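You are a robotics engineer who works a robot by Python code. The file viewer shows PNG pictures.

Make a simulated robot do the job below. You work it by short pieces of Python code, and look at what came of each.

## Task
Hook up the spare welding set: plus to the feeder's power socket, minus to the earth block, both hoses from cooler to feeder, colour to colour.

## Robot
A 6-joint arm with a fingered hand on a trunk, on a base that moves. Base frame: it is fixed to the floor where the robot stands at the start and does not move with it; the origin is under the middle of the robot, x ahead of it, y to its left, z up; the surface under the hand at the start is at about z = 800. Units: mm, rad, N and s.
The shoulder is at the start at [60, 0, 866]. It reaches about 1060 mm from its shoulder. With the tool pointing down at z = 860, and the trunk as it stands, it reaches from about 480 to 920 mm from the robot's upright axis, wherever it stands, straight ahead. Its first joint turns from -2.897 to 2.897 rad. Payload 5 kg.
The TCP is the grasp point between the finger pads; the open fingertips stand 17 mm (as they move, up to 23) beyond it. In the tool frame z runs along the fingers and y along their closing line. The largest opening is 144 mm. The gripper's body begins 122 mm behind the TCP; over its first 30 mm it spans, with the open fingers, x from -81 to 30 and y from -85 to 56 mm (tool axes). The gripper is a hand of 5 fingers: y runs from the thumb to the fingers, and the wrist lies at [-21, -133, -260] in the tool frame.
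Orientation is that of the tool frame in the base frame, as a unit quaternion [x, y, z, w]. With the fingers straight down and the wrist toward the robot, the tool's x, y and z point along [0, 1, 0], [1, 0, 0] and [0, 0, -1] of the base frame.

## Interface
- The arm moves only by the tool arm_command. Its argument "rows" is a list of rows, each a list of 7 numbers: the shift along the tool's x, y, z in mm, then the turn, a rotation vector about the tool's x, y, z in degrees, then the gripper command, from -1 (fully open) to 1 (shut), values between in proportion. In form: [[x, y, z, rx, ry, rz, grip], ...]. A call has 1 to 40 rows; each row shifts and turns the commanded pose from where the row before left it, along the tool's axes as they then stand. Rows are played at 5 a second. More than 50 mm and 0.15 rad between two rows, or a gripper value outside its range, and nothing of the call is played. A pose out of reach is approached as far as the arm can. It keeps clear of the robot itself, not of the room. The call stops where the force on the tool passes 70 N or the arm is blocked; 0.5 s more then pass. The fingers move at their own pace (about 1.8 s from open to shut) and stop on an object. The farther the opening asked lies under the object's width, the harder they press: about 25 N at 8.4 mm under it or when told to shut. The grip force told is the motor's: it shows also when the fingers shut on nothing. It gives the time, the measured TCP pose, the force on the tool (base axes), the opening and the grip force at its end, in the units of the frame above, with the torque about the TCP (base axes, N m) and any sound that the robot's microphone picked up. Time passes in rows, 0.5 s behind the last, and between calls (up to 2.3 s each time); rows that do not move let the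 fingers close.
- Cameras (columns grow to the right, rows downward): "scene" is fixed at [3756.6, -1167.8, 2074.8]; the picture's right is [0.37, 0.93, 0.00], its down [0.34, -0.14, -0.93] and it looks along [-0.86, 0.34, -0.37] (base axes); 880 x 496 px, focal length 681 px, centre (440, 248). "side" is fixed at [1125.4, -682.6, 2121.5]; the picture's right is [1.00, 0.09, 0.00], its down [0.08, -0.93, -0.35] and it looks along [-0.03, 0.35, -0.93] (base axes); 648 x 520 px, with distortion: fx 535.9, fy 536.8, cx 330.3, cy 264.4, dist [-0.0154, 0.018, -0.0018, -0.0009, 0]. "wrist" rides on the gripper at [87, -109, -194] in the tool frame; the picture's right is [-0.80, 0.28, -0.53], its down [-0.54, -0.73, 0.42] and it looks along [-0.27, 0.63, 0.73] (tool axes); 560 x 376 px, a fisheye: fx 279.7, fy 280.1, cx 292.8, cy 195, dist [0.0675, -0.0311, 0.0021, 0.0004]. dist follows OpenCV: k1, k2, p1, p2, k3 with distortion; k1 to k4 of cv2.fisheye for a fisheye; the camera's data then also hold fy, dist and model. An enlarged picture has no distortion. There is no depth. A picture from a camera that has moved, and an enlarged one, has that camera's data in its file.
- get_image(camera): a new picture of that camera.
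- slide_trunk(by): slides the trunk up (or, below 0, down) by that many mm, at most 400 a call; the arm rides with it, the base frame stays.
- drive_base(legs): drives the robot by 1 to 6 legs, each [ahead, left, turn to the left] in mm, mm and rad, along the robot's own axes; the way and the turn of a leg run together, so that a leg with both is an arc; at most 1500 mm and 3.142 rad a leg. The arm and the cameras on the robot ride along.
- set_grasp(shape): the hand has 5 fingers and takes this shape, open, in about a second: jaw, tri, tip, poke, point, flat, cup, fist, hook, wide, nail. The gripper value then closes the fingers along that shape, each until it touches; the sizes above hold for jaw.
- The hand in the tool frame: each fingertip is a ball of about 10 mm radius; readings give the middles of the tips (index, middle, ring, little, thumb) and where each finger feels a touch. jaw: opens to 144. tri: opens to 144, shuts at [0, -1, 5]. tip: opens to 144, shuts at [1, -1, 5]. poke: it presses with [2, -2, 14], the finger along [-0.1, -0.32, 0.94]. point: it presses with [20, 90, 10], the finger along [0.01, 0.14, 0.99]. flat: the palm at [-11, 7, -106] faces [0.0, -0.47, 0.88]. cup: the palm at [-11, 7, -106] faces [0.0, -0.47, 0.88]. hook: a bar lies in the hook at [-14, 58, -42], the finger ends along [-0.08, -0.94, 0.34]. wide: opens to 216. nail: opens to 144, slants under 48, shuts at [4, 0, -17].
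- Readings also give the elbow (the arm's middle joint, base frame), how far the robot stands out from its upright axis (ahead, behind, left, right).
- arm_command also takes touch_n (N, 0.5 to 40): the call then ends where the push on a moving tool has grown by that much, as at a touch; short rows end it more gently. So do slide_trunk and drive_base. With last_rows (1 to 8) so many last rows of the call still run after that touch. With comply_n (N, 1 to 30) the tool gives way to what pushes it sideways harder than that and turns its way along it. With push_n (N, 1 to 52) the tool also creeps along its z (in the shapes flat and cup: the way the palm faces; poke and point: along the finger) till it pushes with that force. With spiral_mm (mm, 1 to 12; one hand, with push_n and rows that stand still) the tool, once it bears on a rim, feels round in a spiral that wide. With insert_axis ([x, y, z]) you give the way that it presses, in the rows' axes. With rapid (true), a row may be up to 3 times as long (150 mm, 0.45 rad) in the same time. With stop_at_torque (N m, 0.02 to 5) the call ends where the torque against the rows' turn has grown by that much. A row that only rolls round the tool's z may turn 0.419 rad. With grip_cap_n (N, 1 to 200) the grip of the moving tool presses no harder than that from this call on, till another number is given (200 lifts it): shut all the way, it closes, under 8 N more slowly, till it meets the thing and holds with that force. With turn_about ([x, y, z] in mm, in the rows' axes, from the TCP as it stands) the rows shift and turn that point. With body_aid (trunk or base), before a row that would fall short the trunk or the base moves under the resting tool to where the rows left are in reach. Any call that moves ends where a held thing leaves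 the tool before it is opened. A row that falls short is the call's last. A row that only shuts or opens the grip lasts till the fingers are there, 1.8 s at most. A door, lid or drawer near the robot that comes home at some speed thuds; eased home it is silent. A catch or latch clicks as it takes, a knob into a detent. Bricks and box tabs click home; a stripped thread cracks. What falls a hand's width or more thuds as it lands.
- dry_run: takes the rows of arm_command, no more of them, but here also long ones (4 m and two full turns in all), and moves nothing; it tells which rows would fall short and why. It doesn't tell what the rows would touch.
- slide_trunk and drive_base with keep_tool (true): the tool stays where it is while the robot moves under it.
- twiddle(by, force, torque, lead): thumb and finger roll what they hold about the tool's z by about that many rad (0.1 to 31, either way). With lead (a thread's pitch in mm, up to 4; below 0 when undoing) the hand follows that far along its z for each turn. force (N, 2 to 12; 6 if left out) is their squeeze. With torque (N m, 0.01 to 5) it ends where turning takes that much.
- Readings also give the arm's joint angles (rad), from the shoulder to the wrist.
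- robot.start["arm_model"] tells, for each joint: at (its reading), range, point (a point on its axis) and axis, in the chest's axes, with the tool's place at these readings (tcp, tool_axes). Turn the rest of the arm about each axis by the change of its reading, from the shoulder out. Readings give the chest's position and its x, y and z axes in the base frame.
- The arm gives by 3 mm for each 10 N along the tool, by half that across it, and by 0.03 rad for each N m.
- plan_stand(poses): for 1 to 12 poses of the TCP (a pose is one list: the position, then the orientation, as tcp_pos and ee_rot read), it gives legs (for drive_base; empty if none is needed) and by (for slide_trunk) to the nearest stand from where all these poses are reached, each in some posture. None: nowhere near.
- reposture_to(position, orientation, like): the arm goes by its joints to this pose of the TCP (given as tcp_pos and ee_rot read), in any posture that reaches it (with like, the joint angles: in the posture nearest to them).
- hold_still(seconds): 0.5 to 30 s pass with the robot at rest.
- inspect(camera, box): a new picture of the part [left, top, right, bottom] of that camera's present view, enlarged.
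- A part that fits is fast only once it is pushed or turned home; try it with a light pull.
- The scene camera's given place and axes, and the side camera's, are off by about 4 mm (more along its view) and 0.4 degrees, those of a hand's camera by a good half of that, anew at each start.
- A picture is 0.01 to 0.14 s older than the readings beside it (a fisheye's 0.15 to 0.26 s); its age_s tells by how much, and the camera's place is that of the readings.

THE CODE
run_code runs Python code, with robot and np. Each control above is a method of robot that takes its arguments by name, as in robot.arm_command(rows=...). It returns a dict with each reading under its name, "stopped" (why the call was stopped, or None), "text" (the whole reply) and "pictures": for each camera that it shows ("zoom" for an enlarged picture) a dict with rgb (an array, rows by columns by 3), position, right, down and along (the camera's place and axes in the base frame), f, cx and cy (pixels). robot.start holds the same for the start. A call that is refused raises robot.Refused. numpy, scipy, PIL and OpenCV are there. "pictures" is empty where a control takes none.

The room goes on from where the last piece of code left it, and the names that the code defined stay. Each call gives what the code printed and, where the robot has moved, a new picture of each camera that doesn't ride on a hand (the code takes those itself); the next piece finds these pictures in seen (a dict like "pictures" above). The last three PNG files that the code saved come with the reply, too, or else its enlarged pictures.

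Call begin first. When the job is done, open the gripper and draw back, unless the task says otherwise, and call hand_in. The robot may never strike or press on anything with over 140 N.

Request:
begin()

```text
The code runs in /workdir/runs/start0.
t: 0.0
tcp_pos: [514.1, -72.7, 943.7]
ee_rot: [0.707, 0.708, 0.001, 0.0]
force: [0.1, 0.5, 0.6]
moment: [-0.02, -0.03, 0.0]
gripper_width: 143.8
grip_force: 0.1
shape: jaw
fingertips: [[9.2, 80.5, 4.7], [-16.9, 82.5, 5.8], [-38.6, 82.8, 0.1], [-61.0, 80.7, -25.7], [0.2, -82.8, 2.6]]
joint angles: [0.284, -0.332, 0.0, 2.019, -0.033, 0.983, -0.644]
elbow: [-14.3, 21.3, 1214.7]
trunk travel left (down, up): [-275.0, 315.0]
robot x, y, heading: [-1.9, 2.3, -0.002]
stands out: [622.0, 319.0, 319.0, 319.0]
chest position: [-0.7, 0.3, 865.4]
chest axes: [[1.0, 0.0, -0.0003], [0.0, 1.0, -0.0003], [0.0003, 0.0003, 1.0]]
at 0 s; pictures: scene, side
```

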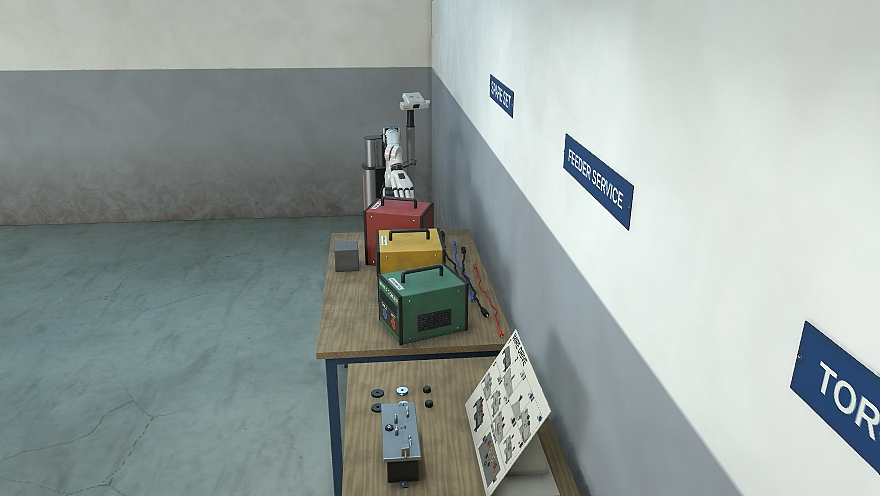

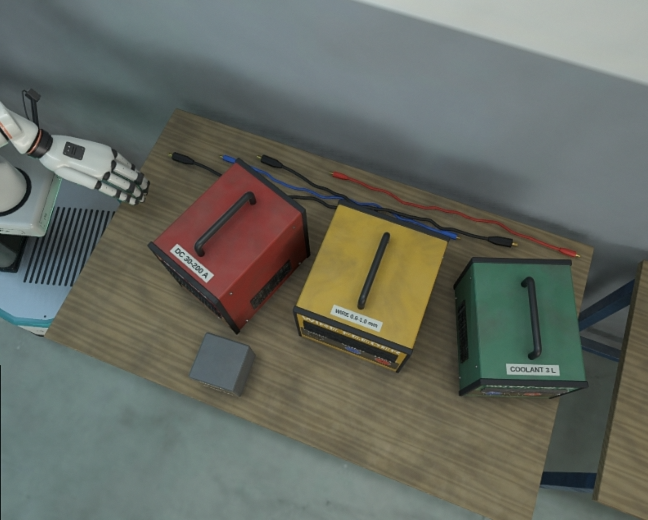

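```python
import json
from PIL import Image
print(robot.start.keys())
print(robot.start['arm_model'])
for k,v in robot.start['pictures'].items():
    print(k,{a:b for a,b in v.items() if a!='rgb'})
def save(p,name):
    Image.fromarray(np.asarray(p['rgb']).astype(np.uint8)).save(name)
r=robot.inspect(camera='side',box=[140,120,400,330]); save(r['pictures']['zoom'],'a.png')
print({a:b for a,b in r['pictures']['zoom'].items() if a!='rgb'}, r['pictures']['zoom']['rgb'].shape)
r=robot.inspect(camera='side',box=[360,150,620,360]); save(r['pictures']['zoom'],'b.png')
r=robot.inspect(camera='scene',box=[300,180,560,380]); save(r['pictures']['zoom'],'c.png')
```

```text
dict_keys(['stopped', 'text', 't', 'tcp_pos', 'ee_rot', 'force', 'moment', 'gripper_width', 'grip_force', 'shape', 'fingertips', 'joint angles', 'elbow', 'trunk travel left (down, up)', 'robot x, y, heading', 'stands out', 'chest position', 'chest axes', 'pictures', 'arm_model'])
{'at': [0.28449, -0.33144, 0.0, 2.01847, -0.03299, 0.98227, -0.64455], 'range': [[-2.86234, 2.86234], [-1.46608, 2.05949], [0.0, 0.0], [0.03491, 2.56563], [-2.86234, 2.86234], [-2.86234, 2.86234], [-3.00197, 3.00197]], 'point': [[59.8, -0.2, -171.4], [59.7, -0.2, 0.3], [26.5, 9.4, 100.6], [-15.4, 21.6, 347.5], [114.2, -16.3, 371.1], [380.1, -94.0, 338.8], [422.3, -94.0, 283.0]], 'axis': [[0.0003, 0.0003, -1.0], [0.2807, 0.9598, 0.0003], [0.0, 0.0, 0.0], [0.2807, 0.9598, 0.0003], [0.9534, -0.2788, -0.1157], [0.7166, 0.6922, -0.0859], [0.6021, 0.0002, -0.7984]], 'slides': [False, False, False, False, False, False, False], 'tcp': [513.5, -72.7, 78.7], 'tool_axes': [[0.0, 1.0, 0.0002], [1.0, 0.0, 0.0003], [0.0003, 0.0002, -1.0]]}
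scene {'position': array([ 3756.6, -1167.8,  2074.8]), 'right': array([0.3703, 0.9289, 0.    ]), 'down': array([ 0.3425, -0.1366, -0.9295]), 'along': array([-0.8634,  0.3442, -0.3688]), 'f': 681.4, 'cx': 440.0, 'cy': 248.0, 'age_s': 0.082}
wrist {'position': array([ 406.7,   13.8, 1137.9]), 'right': array([ 0.2835, -0.797 ,  0.5333]), 'down': array([-0.7252, -0.5421, -0.4244]), 'along': array([ 0.6275, -0.2665, -0.7316]), 'f': 279.7, 'cx': 292.8, 'cy': 195.0, 'fy': 280.1, 'dist': array([ 0.0675, -0.0311,  0.0021,  0.0004]), 'model': 'fisheye', 'age_s': 0.199}
side {'position': array([1125.4, -682.6, 2121.5]), 'right': array([0.9961, 0.088 , 0.    ]), 'down': array([ 0.0823, -0.9313, -0.3548]), 'along': array([-0.0312,  0.3535, -0.9349]), 'f': 535.9, 'cx': 330.3, 'cy': 264.4, 'fy': 536.8, 'dist': array([-0.0154,  0.018 , -0.0018, -0.0009,  0.    ]), 'model': 'radial', 'age_s': 0.097}
{'position': array([1125.4, -682.6, 2121.5]), 'right': array([0.9961, 0.088 , 0.    ]), 'down': array([ 0.0823, -0.9313, -0.3548]), 'along': array([-0.0312,  0.3535, -0.9349]), 'f': 1327.2, 'cx': 473.4, 'cy': 356.9, 'age_s': 0.097} (520, 648, 3)
at 0 s; pictures: a.png, b.png, c.png
```

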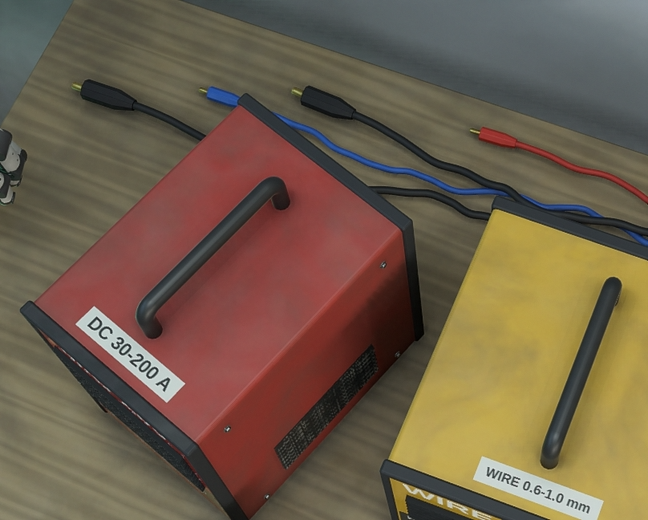

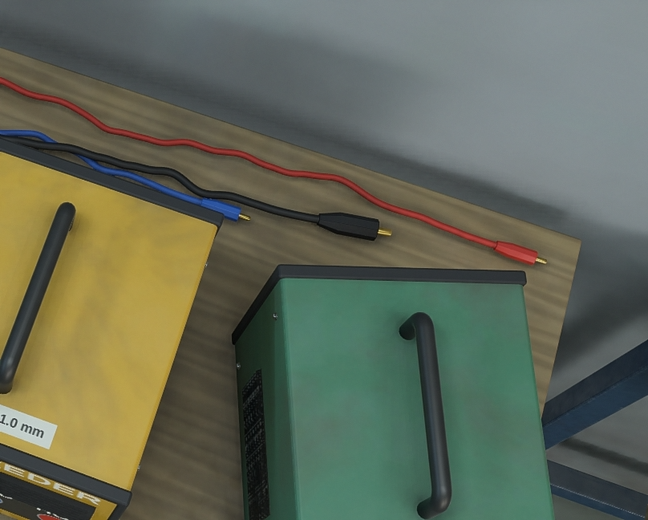

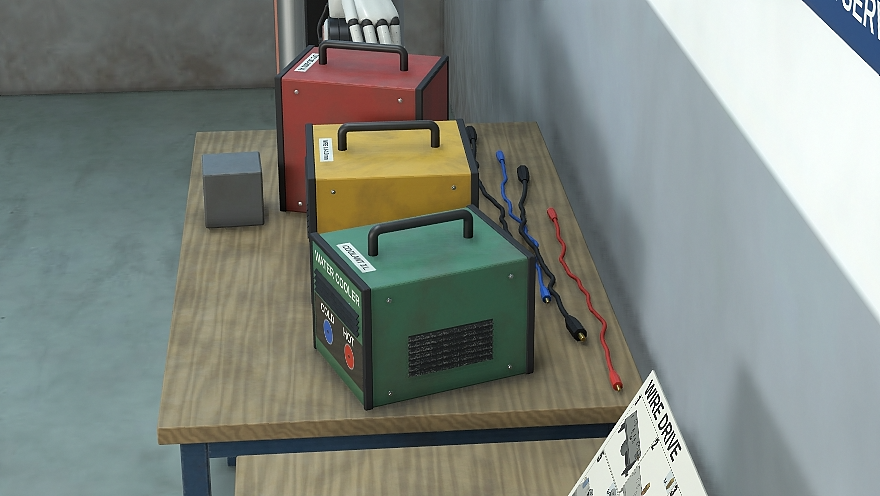

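```python
import cv2
from scipy.spatial.transform import Rotation as Rot
np.set_printoptions(precision=3,suppress=True,linewidth=160)
def ray(p,u,v):
    m=p.get('model')
    f=p['f']; fy=p.get('fy',f)
    K=np.array([[f,0,p['cx']],[0,fy,p['cy']],[0,0,1.]])
    pt=np.array([[[u,v]]],float)
    if m=='fisheye':
        x,y=cv2.fisheye.undistortPoints(pt,K,np.array(p['dist'],float))[0,0]
    elif m=='radial':
        x,y=cv2.undistortPoints(pt,K,np.array(p['dist'],float))[0,0]
    else:
        x,y=(u-p['cx'])/f,(v-p['cy'])/fy
    d=x*np.array(p['right'])+y*np.array(p['down'])+np.array(p['along'])
    return np.array(p['position'],float),d/np.linalg.norm(d)
def onz(p,u,v,z):
    o,d=ray(p,u,v); return o+d*(z-o[2])/d[2]
def onplane(p,u,v,p0,n):
    o,d=ray(p,u,v); return o+d*np.dot(np.array(p0)-o,n)/np.dot(d,n)
def proj(p,P):
    P=np.array(P,float)-np.array(p['position'])
    c=np.array([P@p['right'],P@p['down'],P@p['along']])
    f=p['f']; fy=p.get('fy',f)
    K=np.array([[f,0,p['cx']],[0,fy,p['cy']],[0,0,1.]])
    m=p.get('model')
    if m=='fisheye':
        return cv2.fisheye.projectPoints(c.reshape(1,1,3),np.zeros(3),np.zeros(3),K,np.array(p['dist'],float))[0].ravel()
    if m=='radial':
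        return cv2.projectPoints(c.reshape(1,1,3),np.zeros(3),np.zeros(3),K,np.array(p['dist'],float))[0].ravel()
    return np.array([f*c[0]/c[2]+p['cx'],fy*c[1]/c[2]+p['cy']])
def tri(obs):
    A=np.zeros((3,3));b=np.zeros(3);rs=[]
    for p,u,v in obs:
        o,d=ray(p,u,v);M=np.eye(3)-np.outer(d,d);A+=M;b+=M@o;rs.append((o,M))
    X=np.linalg.solve(A,b)
    return X,[round(float(np.linalg.norm(M@(X-o))),1) for o,M in rs]
S0=robot.start['pictures']['side']; C0=robot.start['pictures']['scene']
for n,(u,v) in dict(backleft=(177,109),frontleft=(46,337),backright=(593,248),frontright=(533,519),t2=(643,262),t2b=(595,497)).items():
    print(n,onz(S0,u,v,800))
print(tri([(S0,177,109),(C0,470,230)]))
print(tri([(S0,46,337),(C0,331,233)]))
print(tri([(S0,593,248),(C0,509,343)]))
print(onz(C0,316,353,800))
print(tri([(S0,577,254),(C0,503,337)]))
print(tri([(S0,514,244),(C0,488,317)]))
save(robot.start['pictures']['wrist'],'a.png')
r=robot.inspect(camera='scene',box=[330,60,480,230]); save(r['pictures']['zoom'],'b.png')
r=robot.inspect(camera='side',box=[0,70,200,350]); save(r['pictures']['zoom'],'c.png')
```

```text
backleft [585.598 266.617 800.   ]
frontleft [ 386.813 -440.747  800.   ]
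backright [1778.182  -74.957  800.   ]
frontright [1588.91  -751.813  800.   ]
t2 [1907.484 -104.051  800.   ]
t2b [1731.683 -693.953  800.   ]
(array([584.87 , 270.289, 798.492]), [2.1, 2.1])
(array([ 395.383, -446.857,  816.104]), [3.2, 3.2])
(array([1770.966,  -88.712,  806.723]), [9.8, 9.8])
[1570.626 -784.111  800.   ]
(array([1729.6  , -101.312,  808.549]), [1.3, 1.3])
(array([1563.663,  -86.333,  810.035]), [0.1, 0.1])
at 0 s; pictures: a.png, b.png, c.png
```

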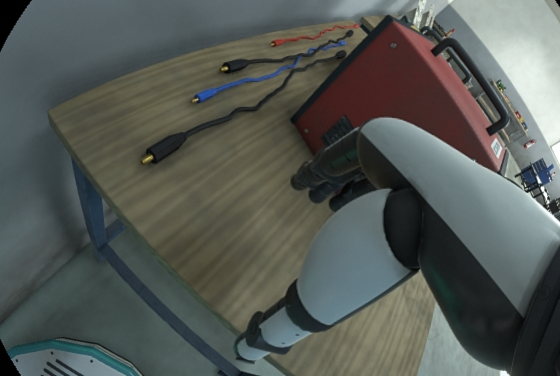

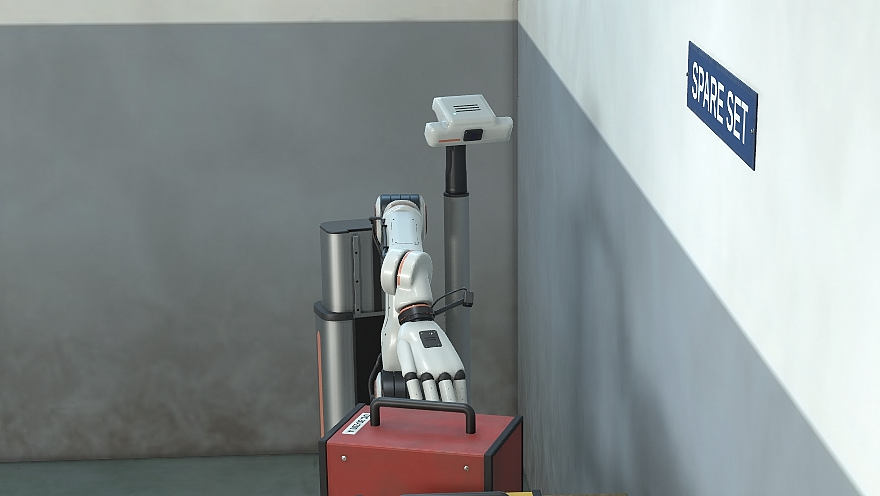

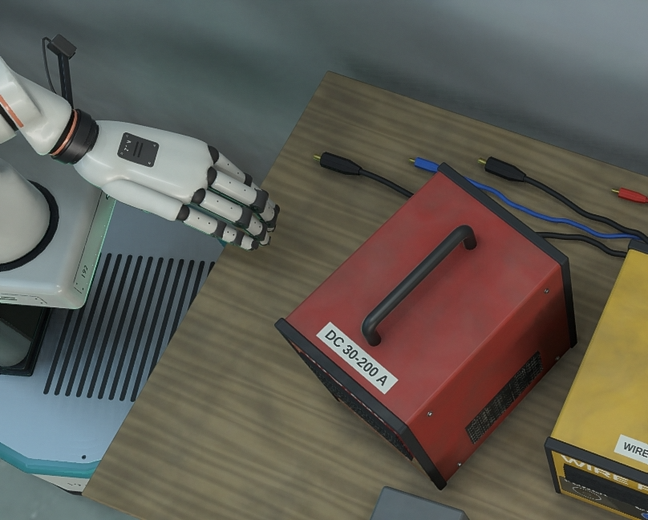

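```python
AM=robot.start['arm_model']
Q0=np.array(AM['at']);PT=np.array(AM['point']);AX=np.array(AM['axis']);RG=np.array(AM['range'])
TCP0=np.array(AM['tcp']);RT0=Rot.from_matrix(np.array(AM['tool_axes']).T).as_matrix()
def rotm(a,t): 
    a=np.array(a,float);return Rot.from_rotvec(a/np.linalg.norm(a)*t).as_matrix()
def fk(q,full=False):
    R=np.eye(3);t=np.zeros(3);pts=[];axs=[]
    for i in range(7):
        pts.append(R@PT[i]+t)
        if i==2: axs.append(np.zeros(3));continue
        axs.append(R@AX[i]/np.linalg.norm(AX[i]))
        Ri=rotm(AX[i],q[i]-Q0[i]); ti=PT[i]-Ri@PT[i]
        t=R@ti+t;R=R@Ri
    if full: return R@TCP0+t,R@RT0,np.array(pts),np.array(axs)
    return R@TCP0+t,R@RT0
TH=np.arctan2(-341.6,1192.6)
BU=np.array([np.cos(TH),np.sin(TH),0]);BV=np.array([-np.sin(TH),np.cos(TH),0]);BO=np.array([387,-441,0.])
RB=np.column_stack([BU,BV,[0,0,1]])
def toB(P): return RB.T@(np.array(P,float)-BO)
def frB(P): return RB@np.array(P,float)+BO
print(np.degrees(TH))
for n,(u,v) in dict(backleft=(177,109),frontleft=(46,337),backright=(593,248),frontright=(533,519),t2=(643,262),t2b=(595,497),
   k1L=(170,155),blL=(220,156),k2L=(258,156),rL=(330,173),blR=(461,238),k2R=(517,244),rR=(579,255)).items():
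    print(n,toB(onz(S0,u,v,805)))
print(toB([0,0,0]))
def zoom(cam,box,name=None):
    r=robot.inspect(camera=cam,box=[int(b) for b in box]);p=r['pictures']['zoom']
    if name: save(p,name)
    return p
Z1=zoom('wrist',[125,110,225,180],'a.png')
Z2=zoom('side',[160,130,300,240],'b.png')
Z3=zoom('scene',[425,220,525,350],'c.png')
```

```text
-15.983460279258711
backleft [ -0.977 732.057 805.   ]
frontleft [  2.689   0.081 805.   ]
backright [1234.866  732.077  805.   ]
frontright [1239.273   31.929  805.   ]
t2 [1366.68   739.684  805.   ]
t2b [1360.135  126.507  805.   ]
k1L [ 51.667 583.961 805.   ]
blL [186.074 632.131 805.   ]
k2L [287.006 670.952 805.   ]
rL [497.974 692.997 805.   ]
blR [897.105 633.656 805.   ]
k2R [1042.013  670.582  805.   ]
rR [1203.959  698.764  805.   ]
[-493.473  317.387    0.   ]
at 0 s; pictures: a.png, b.png, c.png
```

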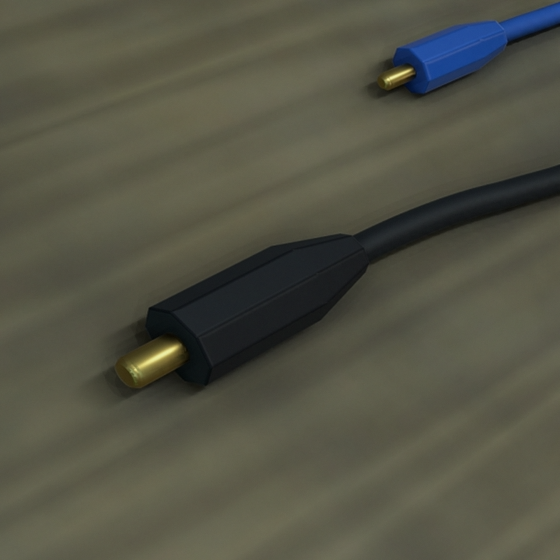

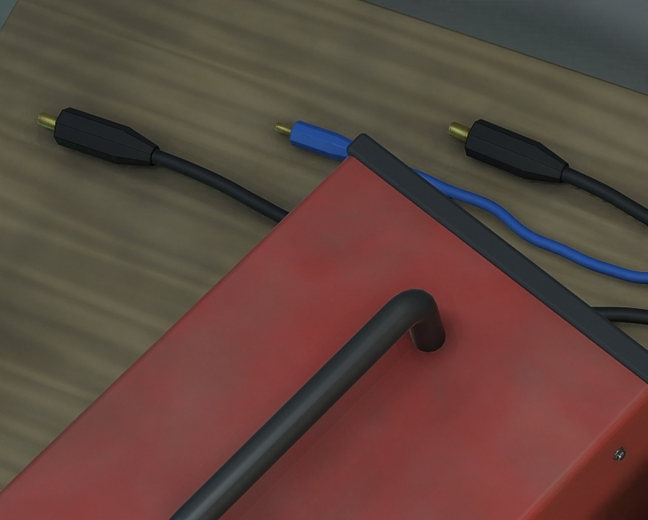

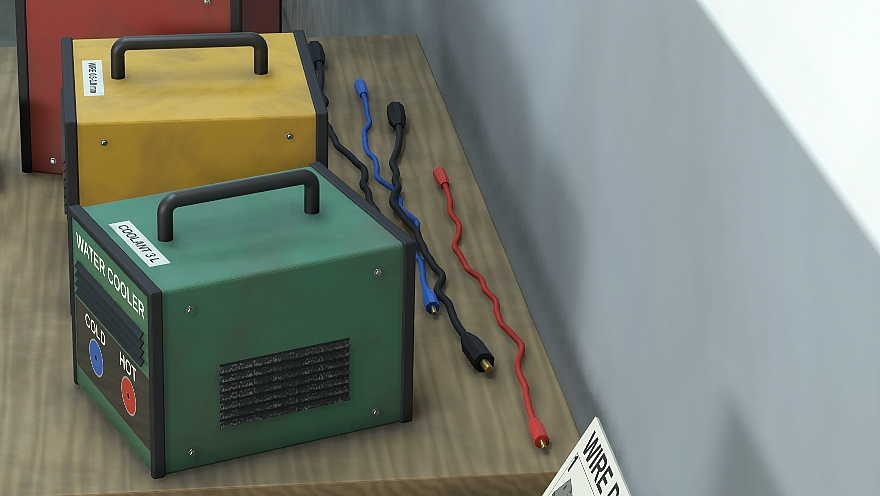

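```python
ST={'r':robot.start,'grip':-1.0}
def upd(r,quiet=False):
    ST['r']=r
    if not quiet: show(r)
    return r
def pose(r=None):
    r=r or ST['r']; return np.array(r['tcp_pos'],float),Rot.from_quat(r['ee_rot']).as_matrix()
def show(r=None):
    r=r or ST['r'];p,R=pose(r)
    print('t',r['t'],'stop',r['stopped'],'| B',toB(p).round(1),'F_B',(RB.T@np.array(r['force'])).round(1),'M_B',(RB.T@np.array(r['moment'])).round(2),'w',r['gripper_width'],'gf',r['grip_force'],'q',np.round(r['joint angles'],2))
    known=('t:','tcp_pos','ee_rot','force:','moment:','gripper_width','grip_force','shape','fingertips','joint angles','elbow','trunk travel','robot x','stands out','chest ')
    ex=[l for l in r['text'].split('\n') if l.strip() and not l.startswith(known)]
    if ex: print('   ',' / '.join(ex))
def mkrows(way,grip,step=40.,astep=0.12,start=None):
    p,R=start if start is not None else pose();rows=[]
    for (p1,R1) in way:
        p1=np.array(p1,float)
        rv=Rot.from_matrix(R.T@R1).as_rotvec()
        n=max(1,int(np.ceil(max(np.linalg.norm(p1-p)/step,np.linalg.norm(rv)/astep))))
        dR=Rot.from_rotvec(rv/n).as_matrix();dp=(p1-p)/n
        for i in range(n):
            rows.append([*(R.T@dp),*np.degrees(rv/n),grip]);R=R@dR
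        p=p1;R=R1
    return [[float(x) for x in r] for r in rows]
def go(way,grip=None,step=40.,astep=0.12,quiet=False,**kw):
    if grip is None: grip=ST['grip']
    ST['grip']=grip
    rows=mkrows(way,grip,step,astep)
    for i in range(0,len(rows),40):
        r=robot.arm_command(rows=rows[i:i+40],**kw);ST['r']=r
        if r['stopped']: break
    return upd(r,quiet)
def wimg(name=None):
    r=robot.get_image(camera='wrist');p=r['pictures']['wrist']
    if name: save(p,name)
    return p
r=upd(robot.slide_trunk(by=250))
print(r['text'])
p,R=pose()
r=go([(p+[30,150,0],R)])
print(r['text'])
W1=wimg('a.png')
```

```text
t 3.5 stop None | B [  20.8  389.9 1193.2] F_B [ 0.6 -0.2  0.5] M_B [-0.    0.01 -0.02] w 143.8 gf 0.1 q [ 0.28 -0.33  0.    2.01 -0.04  0.99 -0.64]
t: 3.5
tcp_pos: [514.4, -71.9, 1193.2]
ee_rot: [0.707, 0.708, 0.0, -0.001]
force: [0.5, -0.4, 0.5]
moment: [0.0, 0.01, -0.02]
gripper_width: 143.8
grip_force: 0.1
shape: jaw
fingertips: [[9.2, 80.5, 4.7], [-16.9, 82.5, 5.8], [-38.6, 82.8, 0.1], [-61.0, 80.7, -25.7], [0.2, -82.8, 2.6]]
joint angles: [0.283, -0.33, 0.0, 2.012, -0.037, 0.988, -0.644]
elbow: [-13.4, 19.3, 1458.9]
trunk travel left (down, up): [-525.0, 65.0]
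robot x, y, heading: [-1.9, 2.3, -0.002]
stands out: [622.0, 319.0, 319.0, 319.0]
chest position: [0.1, -1.4, 1112.9]
chest axes: [[1.0, 0.0, -0.0003], [0.0, 1.0, -0.0003], [0.0003, 0.0003, 1.0]]
t 5.4 stop None | B [   8.2  541.2 1193.4] F_B [0.1 0.2 1. ] M_B [ 0.02 -0.04  0.  ] w 143.8 gf 0.1 q [-0.16 -0.27  0.    1.96 -0.38  0.95 -0.04]
    joints allow a turn about the tool's z of: [2.094, -2.094]
t: 5.4
tcp_pos: [543.9, 77.0, 1193.4]
ee_rot: [0.707, 0.708, 0.0, 0.001]
force: [0.2, 0.2, 1.0]
moment: [0.01, -0.04, 0.0]
gripper_width: 143.8
grip_force: 0.1
shape: jaw
fingertips: [[9.2, 80.5, 4.7], [-16.9, 82.5, 5.8], [-38.6, 82.8, 0.1], [-61.0, 80.7, -25.7], [0.2, -82.8, 2.6]]
joint angles: [-0.155, -0.272, 0.0, 1.963, -0.382, 0.951, -0.038]
elbow: [0.9, -8.3, 1464.9]
joints allow a turn about the tool's z of: [2.094, -2.094]
trunk travel left (down, up): [-525.0, 65.0]
robot x, y, heading: [-1.9, 2.3, -0.002]
stands out: [652.0, 319.0, 319.0, 319.0]
chest position: [0.1, -1.1, 1112.9]
chest axes: [[1.0, 0.0001, -0.0004], [-0.0001, 1.0, -0.0005], [0.0004, 0.0005, 1.0]]
at 5 s; pictures: scene, side, a.png
```

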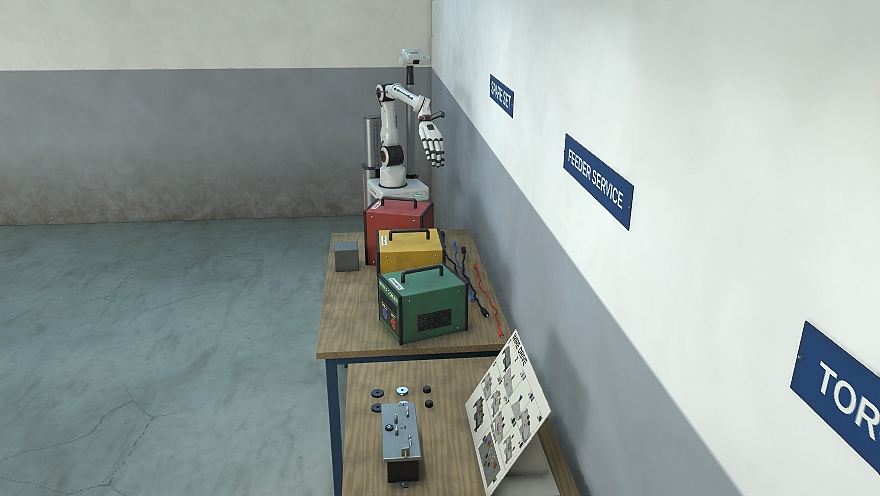

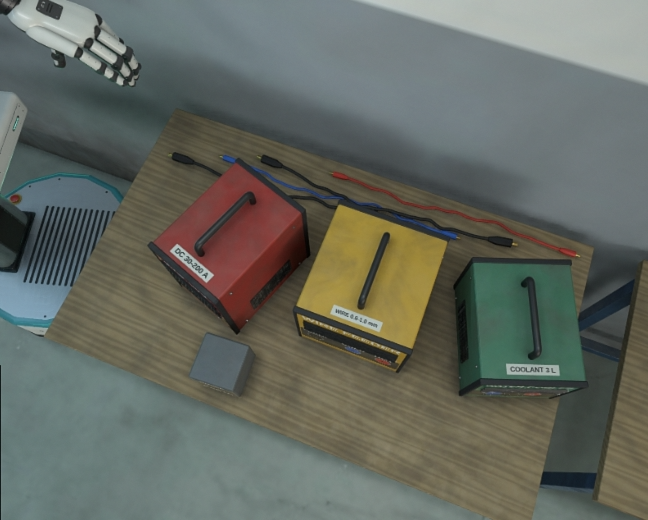

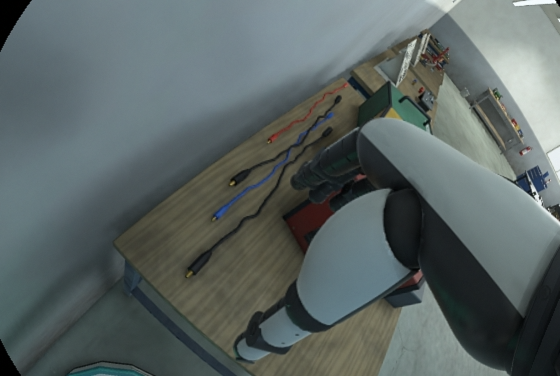

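```python
Z=zoom('wrist',[170,70,370,290],'a.png')
Zs1=zoom('side',[130,140,330,400],'b.png')
Zs2=zoom('side',[280,190,600,420],'c.png')
Zc=zoom('scene',[320,180,520,360])
```

```text
at 5 s; pictures: a.png, b.png, c.png
```

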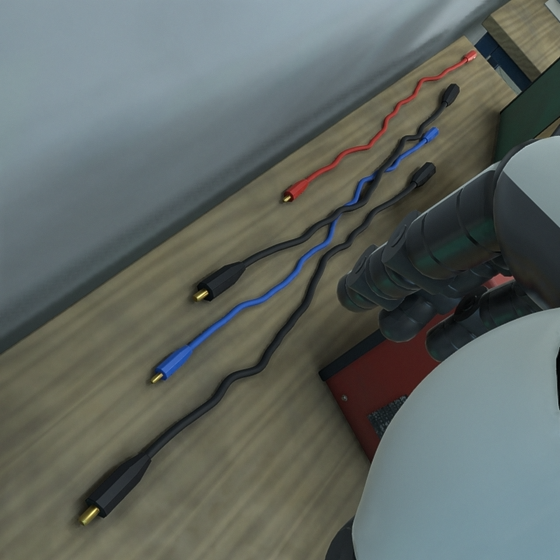

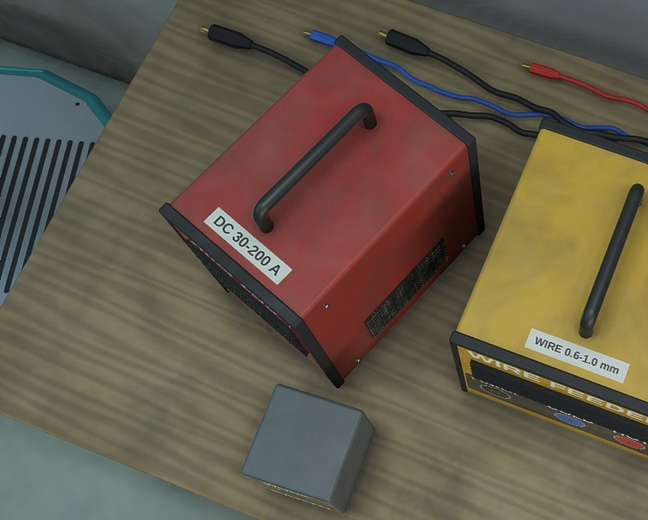

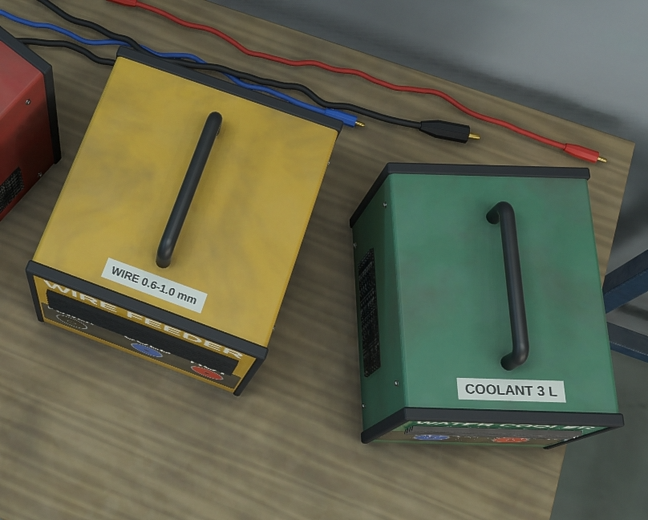

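```python
def height(p,bot,top,z0=802):
    b=onz(p,*bot,z0);o,d=ray(p,*top)
    t=np.dot(b[:2]-o[:2],d[:2])/np.dot(d[:2],d[:2]);return (o+t*d)[2]
hr=height(Zs1,(338,386),(300,320));hy=height(Zs2,(237,394),(267,349));hg=height(Zs2,(362,442),(404,408));he=height(Zs1,(343,511),(329,503))
print(hr,hy,hg,he)
for n,p,h,pts in [('red',Zs1,hr,[(161,208),(300,320),(475,138),(341,36)]),('yel',Zs2,hy,[(26,263),(267,349),(343,123),(120,46)]),('grn',Zs2,hg,[(404,408),(623,414),(589,168),(387,163)]),('earth',Zs1,he,[(243,472),(329,503),(362,411),(278,384)])]:
    c=np.array([toB(onz(p,*q,h)) for q in pts]);print(n,c.round(0).tolist(),np.degrees(np.arctan2(*(c[1]-c[0])[1::-1])),np.linalg.norm(c[1]-c[0]),np.linalg.norm(c[2]-c[1]))
for n,uv in dict(k1L=(86,518),k1R=(428,167),blL=(156,379),blR=(434,130),k2L=(199,297),k2R=(454,87),rL=(285,198),rR=(474,54)).items(): print(n,toB(onz(Z,*uv,812)))
```

```text
1073.6067801384809 1063.6703139344465 1013.2214775518639 891.1104571011406
red [[257.0, 246.0, 1074.0], [448.0, 187.0, 1074.0], [537.0, 443.0, 1074.0], [348.0, 507.0, 1074.0]] -17.3091405433901 199.92649999338374 270.9894913029117
yel [[594.0, 231.0, 1064.0], [850.0, 235.0, 1064.0], [851.0, 496.0, 1064.0], [596.0, 497.0, 1064.0]] 0.8733975559256183 255.99676808762675 261.13458998314803
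grn [[1002.0, 240.0, 1013.0], [1211.0, 314.0, 1013.0], [1123.0, 566.0, 1013.0], [914.0, 492.0, 1013.0]] 19.475395404308156 221.41296025584955 267.6164361037502
earth [[407.0, 37.0, 891.0], [513.0, 41.0, 891.0], [505.0, 150.0, 891.0], [400.0, 144.0, 891.0]] 1.962777357944288 105.97445311655565 109.49337434665556
k1L [ 47.511 576.657 812.   ]
k1R [781.758 590.151 812.   ]
blL [182.005 624.512 812.   ]
blR [871.224 628.225 812.   ]
k2L [285.542 659.642 812.   ]
k2R [1025.273  663.454  812.   ]
rL [489.193 688.412 812.   ]
rR [1180.183  689.722  812.   ]
at 5 s; pictures: none, as the robot has not moved
```

```python
def base():
    x,y,h=ST['r']['robot x, y, heading'];b=toB([x,y,0]);return np.array([b[0],b[1],np.degrees(h-TH)])
def drive_to(u,v,hd=None,turn_first=False,**kw):
    x,y,h=ST['r']['robot x, y, heading']
    d=frB([u,v,0])[:2]-[x,y]
    dh=0 if hd is None else (np.radians(hd)+TH-h+np.pi)%(2*np.pi)-np.pi
    hh=h+dh if turn_first else h
    a=d@[np.cos(hh),np.sin(hh)];l=d@[-np.sin(hh),np.cos(hh)]
    legs=[]
    if np.hypot(a,l)>3: legs.append([float(a),float(l),0.])
    if abs(dh)>0.004: legs.insert(0 if turn_first else len(legs),[0.,0.,float(dh)])
    if not legs: return ST['r']
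    r=upd(robot.drive_base(legs=legs,**kw));print('   base',base().round(1));return r
drive_to(-493,-650,90)
drive_to(450,-700)
W=wimg('a.png')
```

```text
t 13.6 stop None | B [-563.5 -117.7 1193.6] F_B [-0.2  0.5  0.8] M_B [-0.   -0.03  0.01] w 143.8 gf 0.0 q [-0.16 -0.27  0.    1.96 -0.39  0.95 -0.04]
   base [-481.6 -661.6   90.4]
t 18.5 stop None | B [ 366.9 -153.  1194. ] F_B [0.1 0.5 0.1] M_B [-0.04 -0.02  0.02] w 143.8 gf 0.0 q [-0.16 -0.27  0.    1.96 -0.38  0.95 -0.04]
   base [ 450.8 -697.3   90.9]
at 19 s; pictures: scene, side, a.png
```

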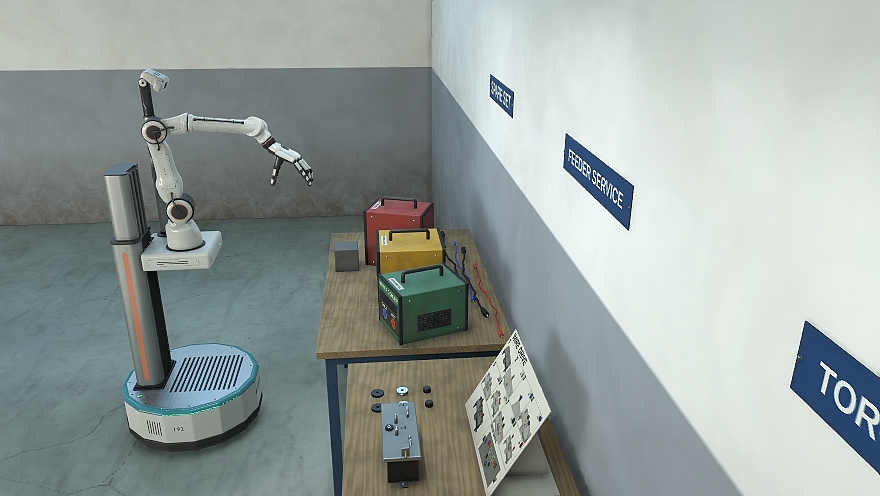

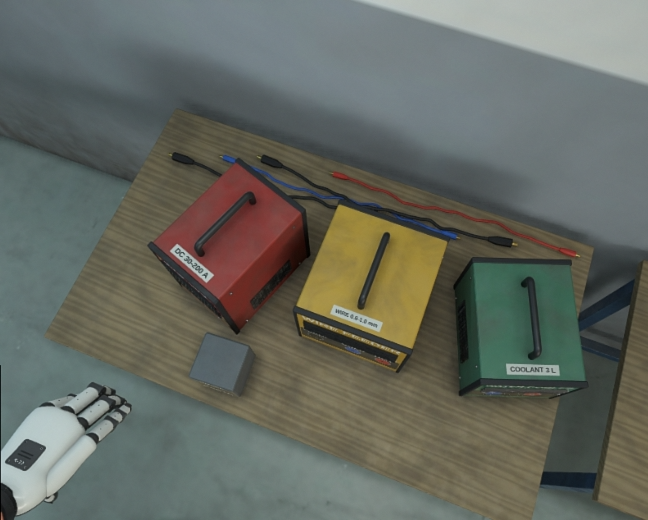

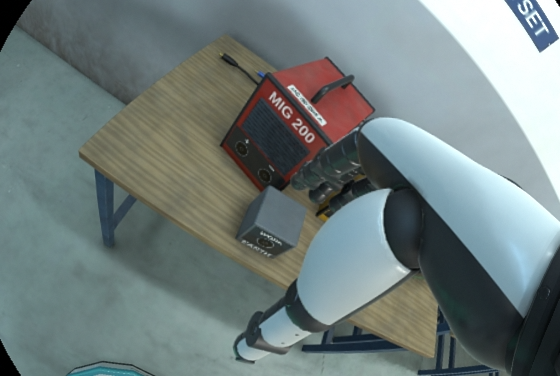

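```python
upd(robot.slide_trunk(by=-300))
WA=wimg('a.png')
def zoomP(cam,P,half,name=None,asp=1.0):
    p=wimg() if cam=='wrist' else robot.start['pictures'][cam]
    u,v=proj(p,P);H,Wd=p['rgb'].shape[:2]
    hx=half*asp
    u=min(max(u,hx),Wd-hx);v=min(max(v,half),H-half)
    return zoom(cam,[u-hx,v-half,u+hx,v+half],name)
ZA1=zoomP('wrist',frB([330,220,880]),70,'b.png')
ZA2=zoomP('wrist',frB([460,40,850]),50,'c.png')
```

```text
t 22.8 stop None | B [ 366.8 -152.7  894.5] F_B [-0.1  0.5  0. ] M_B [-0.    0.01 -0.01] w 143.8 gf 0.1 q [-0.16 -0.27  0.    1.96 -0.38  0.95 -0.04]
at 23 s; pictures: scene, side, a.png, b.png, c.png
```

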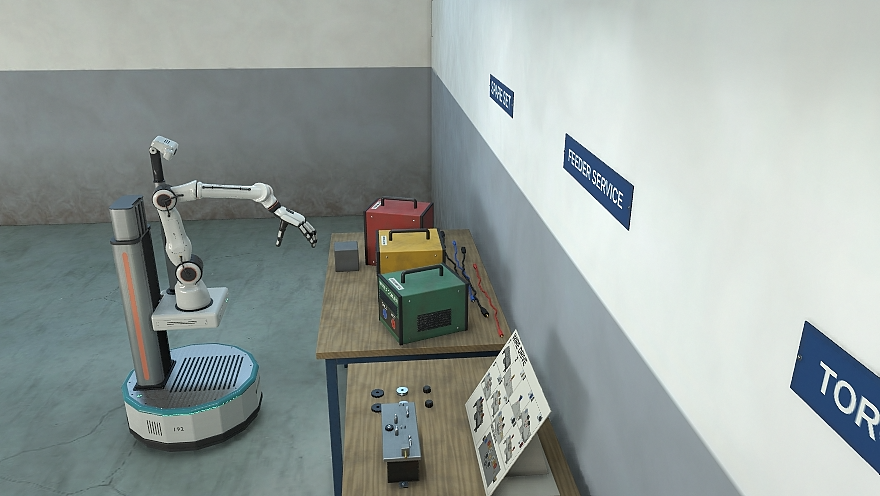

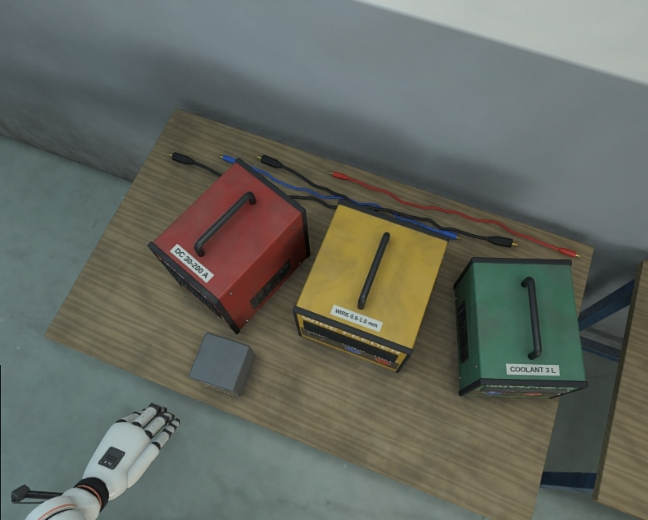

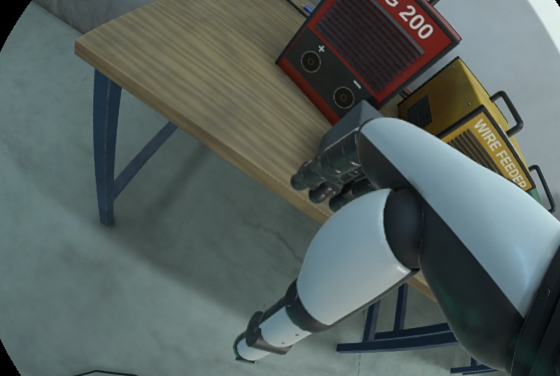

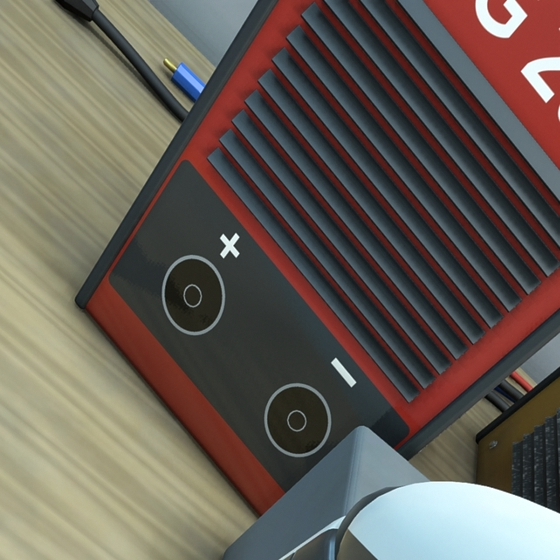

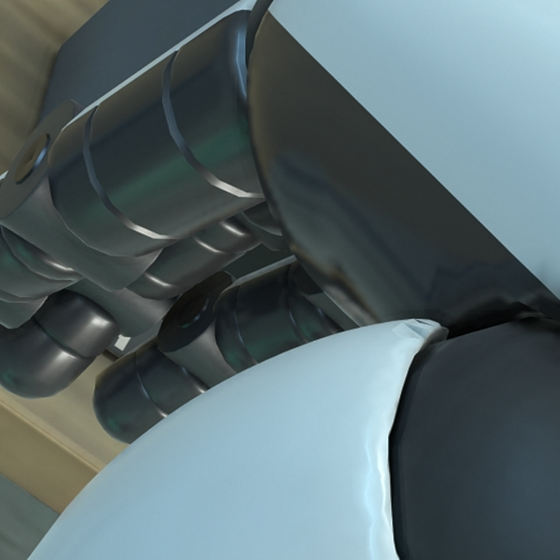

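```python
drive_to(700,-700)
WB=wimg()
ZB1=zoomP('wrist',frB([460,40,850]),40,'a.png')
ZB0=zoomP('wrist',frB([350,220,860]),40)
ZB2=zoomP('wrist',frB([720,230,860]),50)
drive_to(950,-700)
WC=wimg()
ZC1=zoomP('wrist',frB([720,230,870]),60,'b.png')
drive_to(1300,-700)
WD=wimg()
ZD1=zoomP('wrist',frB([1100,280,870]),60,'c.png')
```

```text
t 24.6 stop None | B [ 613.3 -156.9  894. ] F_B [-0.7 -0.7 -0.7] M_B [ 0.   -0.04  0.  ] w 143.8 gf 0.1 q [-0.16 -0.27  0.    1.97 -0.38  0.95 -0.04]
   base [ 702.3 -699.6   90.9]
t 26.5 stop None | B [ 860.3 -156.3  894.1] F_B [ 0.6  0.5 -0.3] M_B [ 0.03 -0.03  0.  ] w 143.8 gf 0.2 q [-0.16 -0.27  0.    1.97 -0.38  0.95 -0.04]
   base [ 945.4 -699.4   91.2]
t 28.9 stop None | B [1216.1 -159.9  894.1] F_B [ 0.2 -1.1  0.6] M_B [ 0.02 -0.05  0.  ] w 143.8 gf 0.2 q [-0.16 -0.27  0.    1.97 -0.38  0.95 -0.04]
   base [1297.6 -702.1   90.9]
at 29 s; pictures: scene, side, a.png, b.png, c.png
```

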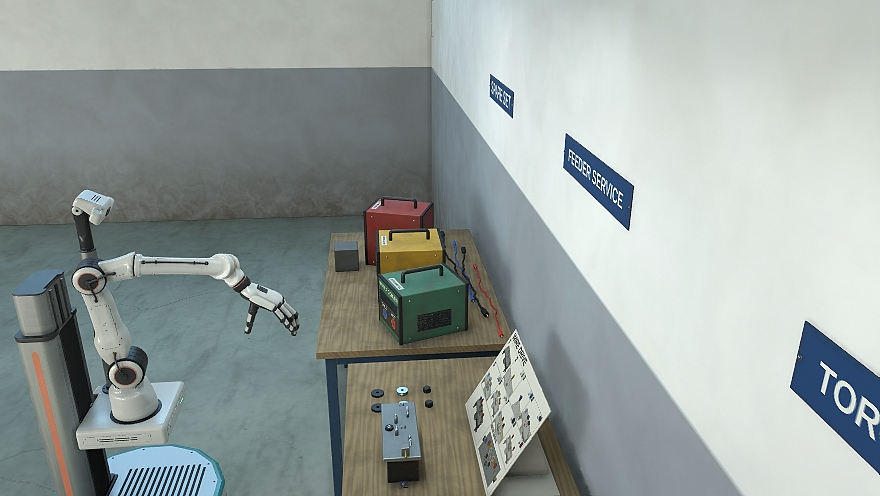

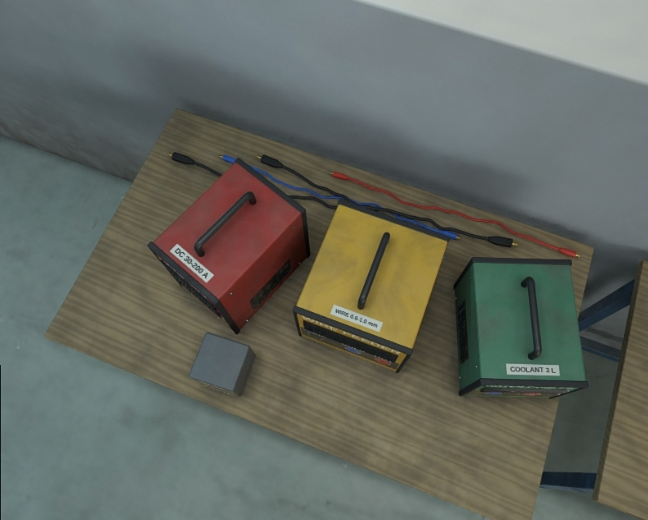

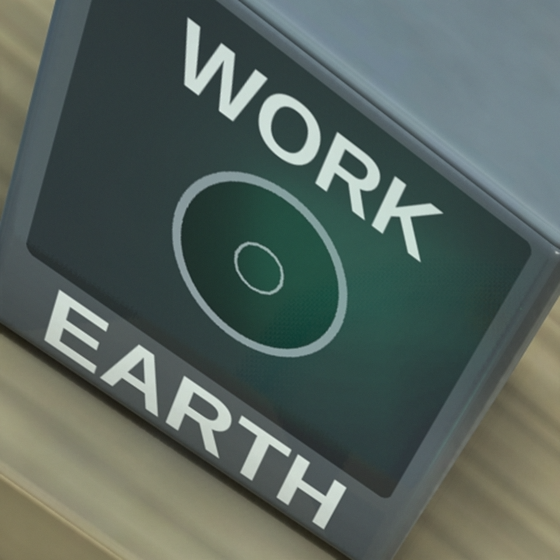

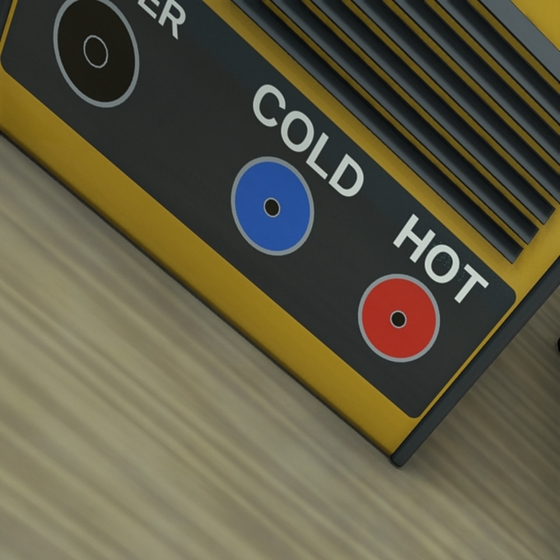

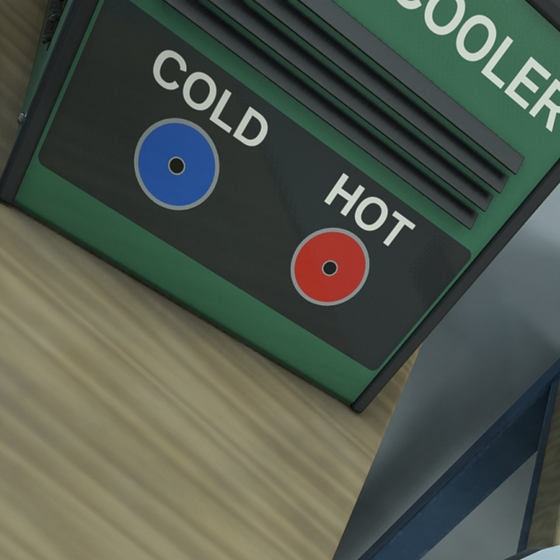

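```python
save(ZB0,'a.png');save(ZB2,'b.png')
drive_to(1080,-700)
ZE1=zoomP('wrist',frB([1100,280,860]),45,'c.png')
ZE2=zoomP('wrist',frB([720,230,860]),55)
```

```text
t 30.6 stop None | B [1000.7 -156.4  894.8] F_B [-0.2 -1.   0.8] M_B [0.02 0.05 0.01] w 143.8 gf 0.0 q [-0.16 -0.27  0.    1.97 -0.38  0.95 -0.04]
   base [1081.7 -700.7   90.8]
at 31 s; pictures: scene, side, a.png, b.png, c.png
```

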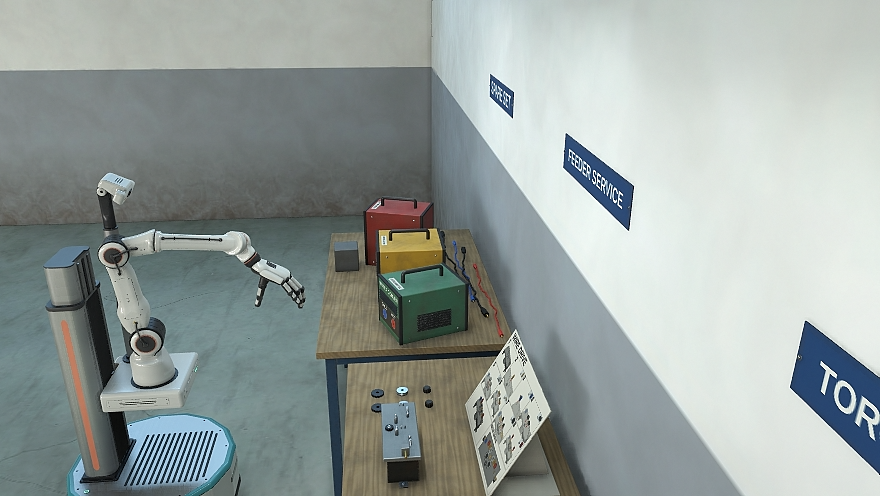

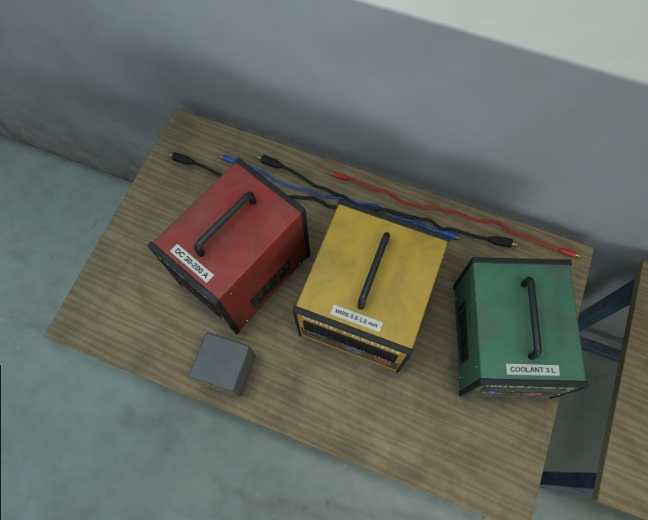

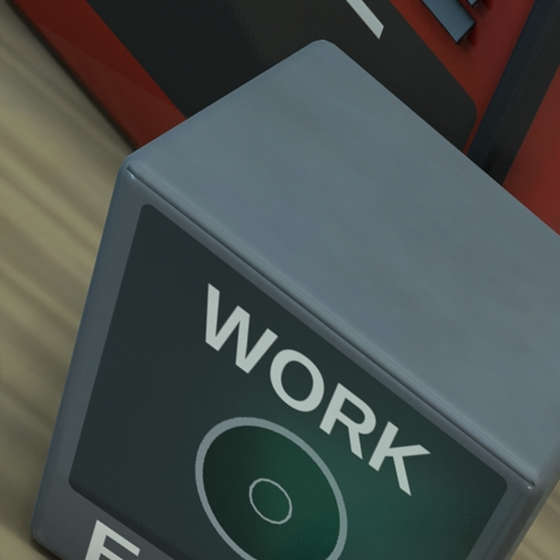

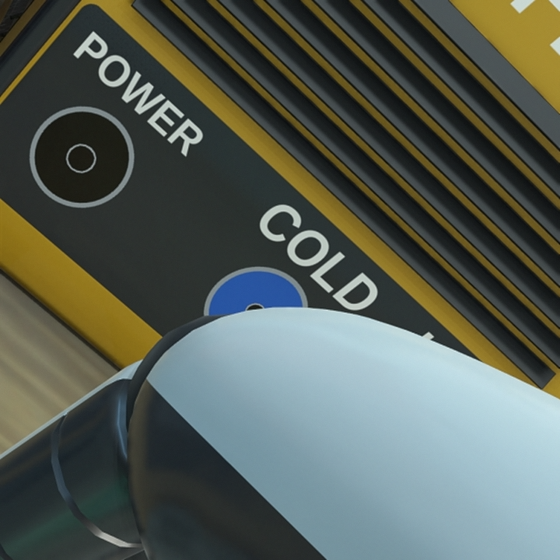

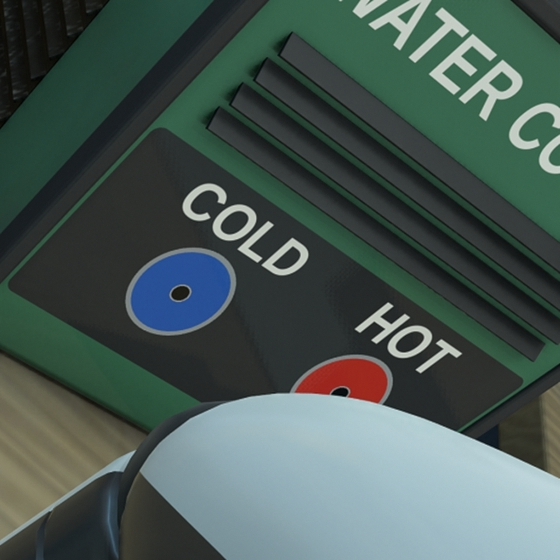

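```python
save(ZE2,'a.png')
def T(*obs):
    X,e=tri(obs);return toB(X).round(1),e
print('power',T((ZB2,81,158),(ZC1,95.5,51)))
print('c cold',T((ZD1,176.5,165.5),(ZE1,180,293),(Z3,96,357)))
print('c hot',T((ZD1,329.5,268),(ZE1,341,393),(Z3,128,396)))
print('f cold',T((ZC1,272,207),(ZB2,255,311),(Zs2,147,350)))
print('f hot',T((ZC1,398.5,319),(Zs2,207,373)))
# red sockets on the face plane
nR=np.array([np.sin(np.radians(17.3)),np.cos(np.radians(17.3)),0])
for uv in [(192.5,295.5),(297,420.5)]:
    print('red',toB(onplane(ZA1,*uv,frB([352,220,0]),RB@nR)))
print('red bottom-left corner',toB(onz(ZA1,78,305,802)))
print('earth',toB(onplane(ZB1,259,268,frB([460,39,0]),BV)))
# plug sizes from side zoom Z2
for n,uv,z in [('tip',(38,119),813),('face',(58,125),813),('taper',(120,145),813),('end',(155,155),813),('sideA',(93,115),813),('sideB',(83,152),813),
   ('btip',(275,127),810),('bface',(293,132),810),('bA',(312,125),810),('bB',(305,150),810)]:
    print(n,toB(onz(Z2,*uv,z)).round(1))
for n,uv,z in [('tip',(129,372),813),('face',(178,346),813),('end',(362,248),813)]:
    print(n,toB(onz(Z1,*uv,z)).round(1))
print(T((Z1,129,372),(Z2,38,119)),T((Z1,362,248),(Z2,155,155)),T((Z1,383,83),(Z2,275,127)))
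```

```text
power (array([625.4, 230.1, 858.4]), [0.5, 0.5])
c cold (array([1061.8,  251. ,  858.7]), [2.8, 3.6, 2.9])
c hot (array([1147. ,  280.7,  858.4]), [2.8, 3.5, 2.1])
f cold (array([725.5, 235.2, 856.2]), [4.9, 2.7, 7.3])
f hot (array([802.4, 234.4, 856.5]), [5.5, 5.5])
red [298.15  236.773 851.939]
red [386.989 209.102 850.643]
red bottom-left corner [247.539 234.816 802.   ]
earth [447.9    39.    852.512]
tip [ 50.5 579.8 813. ]
face [ 63.9 580.4 813. ]
taper [105.6 581.3 813. ]
end [128.6 582.6 813. ]
sideA [ 80.7 594.5 813. ]
sideB [ 86.8 568.8 813. ]
btip [187.  628.3 810. ]
bface [198.8 629.  810. ]
bA [207.6 637.7 810. ]
bB [211.1 620.1 810. ]
tip [ 44.3 578.1 813. ]
face [ 59.1 578.3 813. ]
end [124. 579. 813.]
(array([ 47.3, 581.7, 806.9]), [0.9, 0.9]) (array([127.1, 582.4, 809.3]), [1.8, 1.8]) (array([184.3, 630.6, 803.3]), [0.9, 0.9])
at 31 s; pictures: a.png
```

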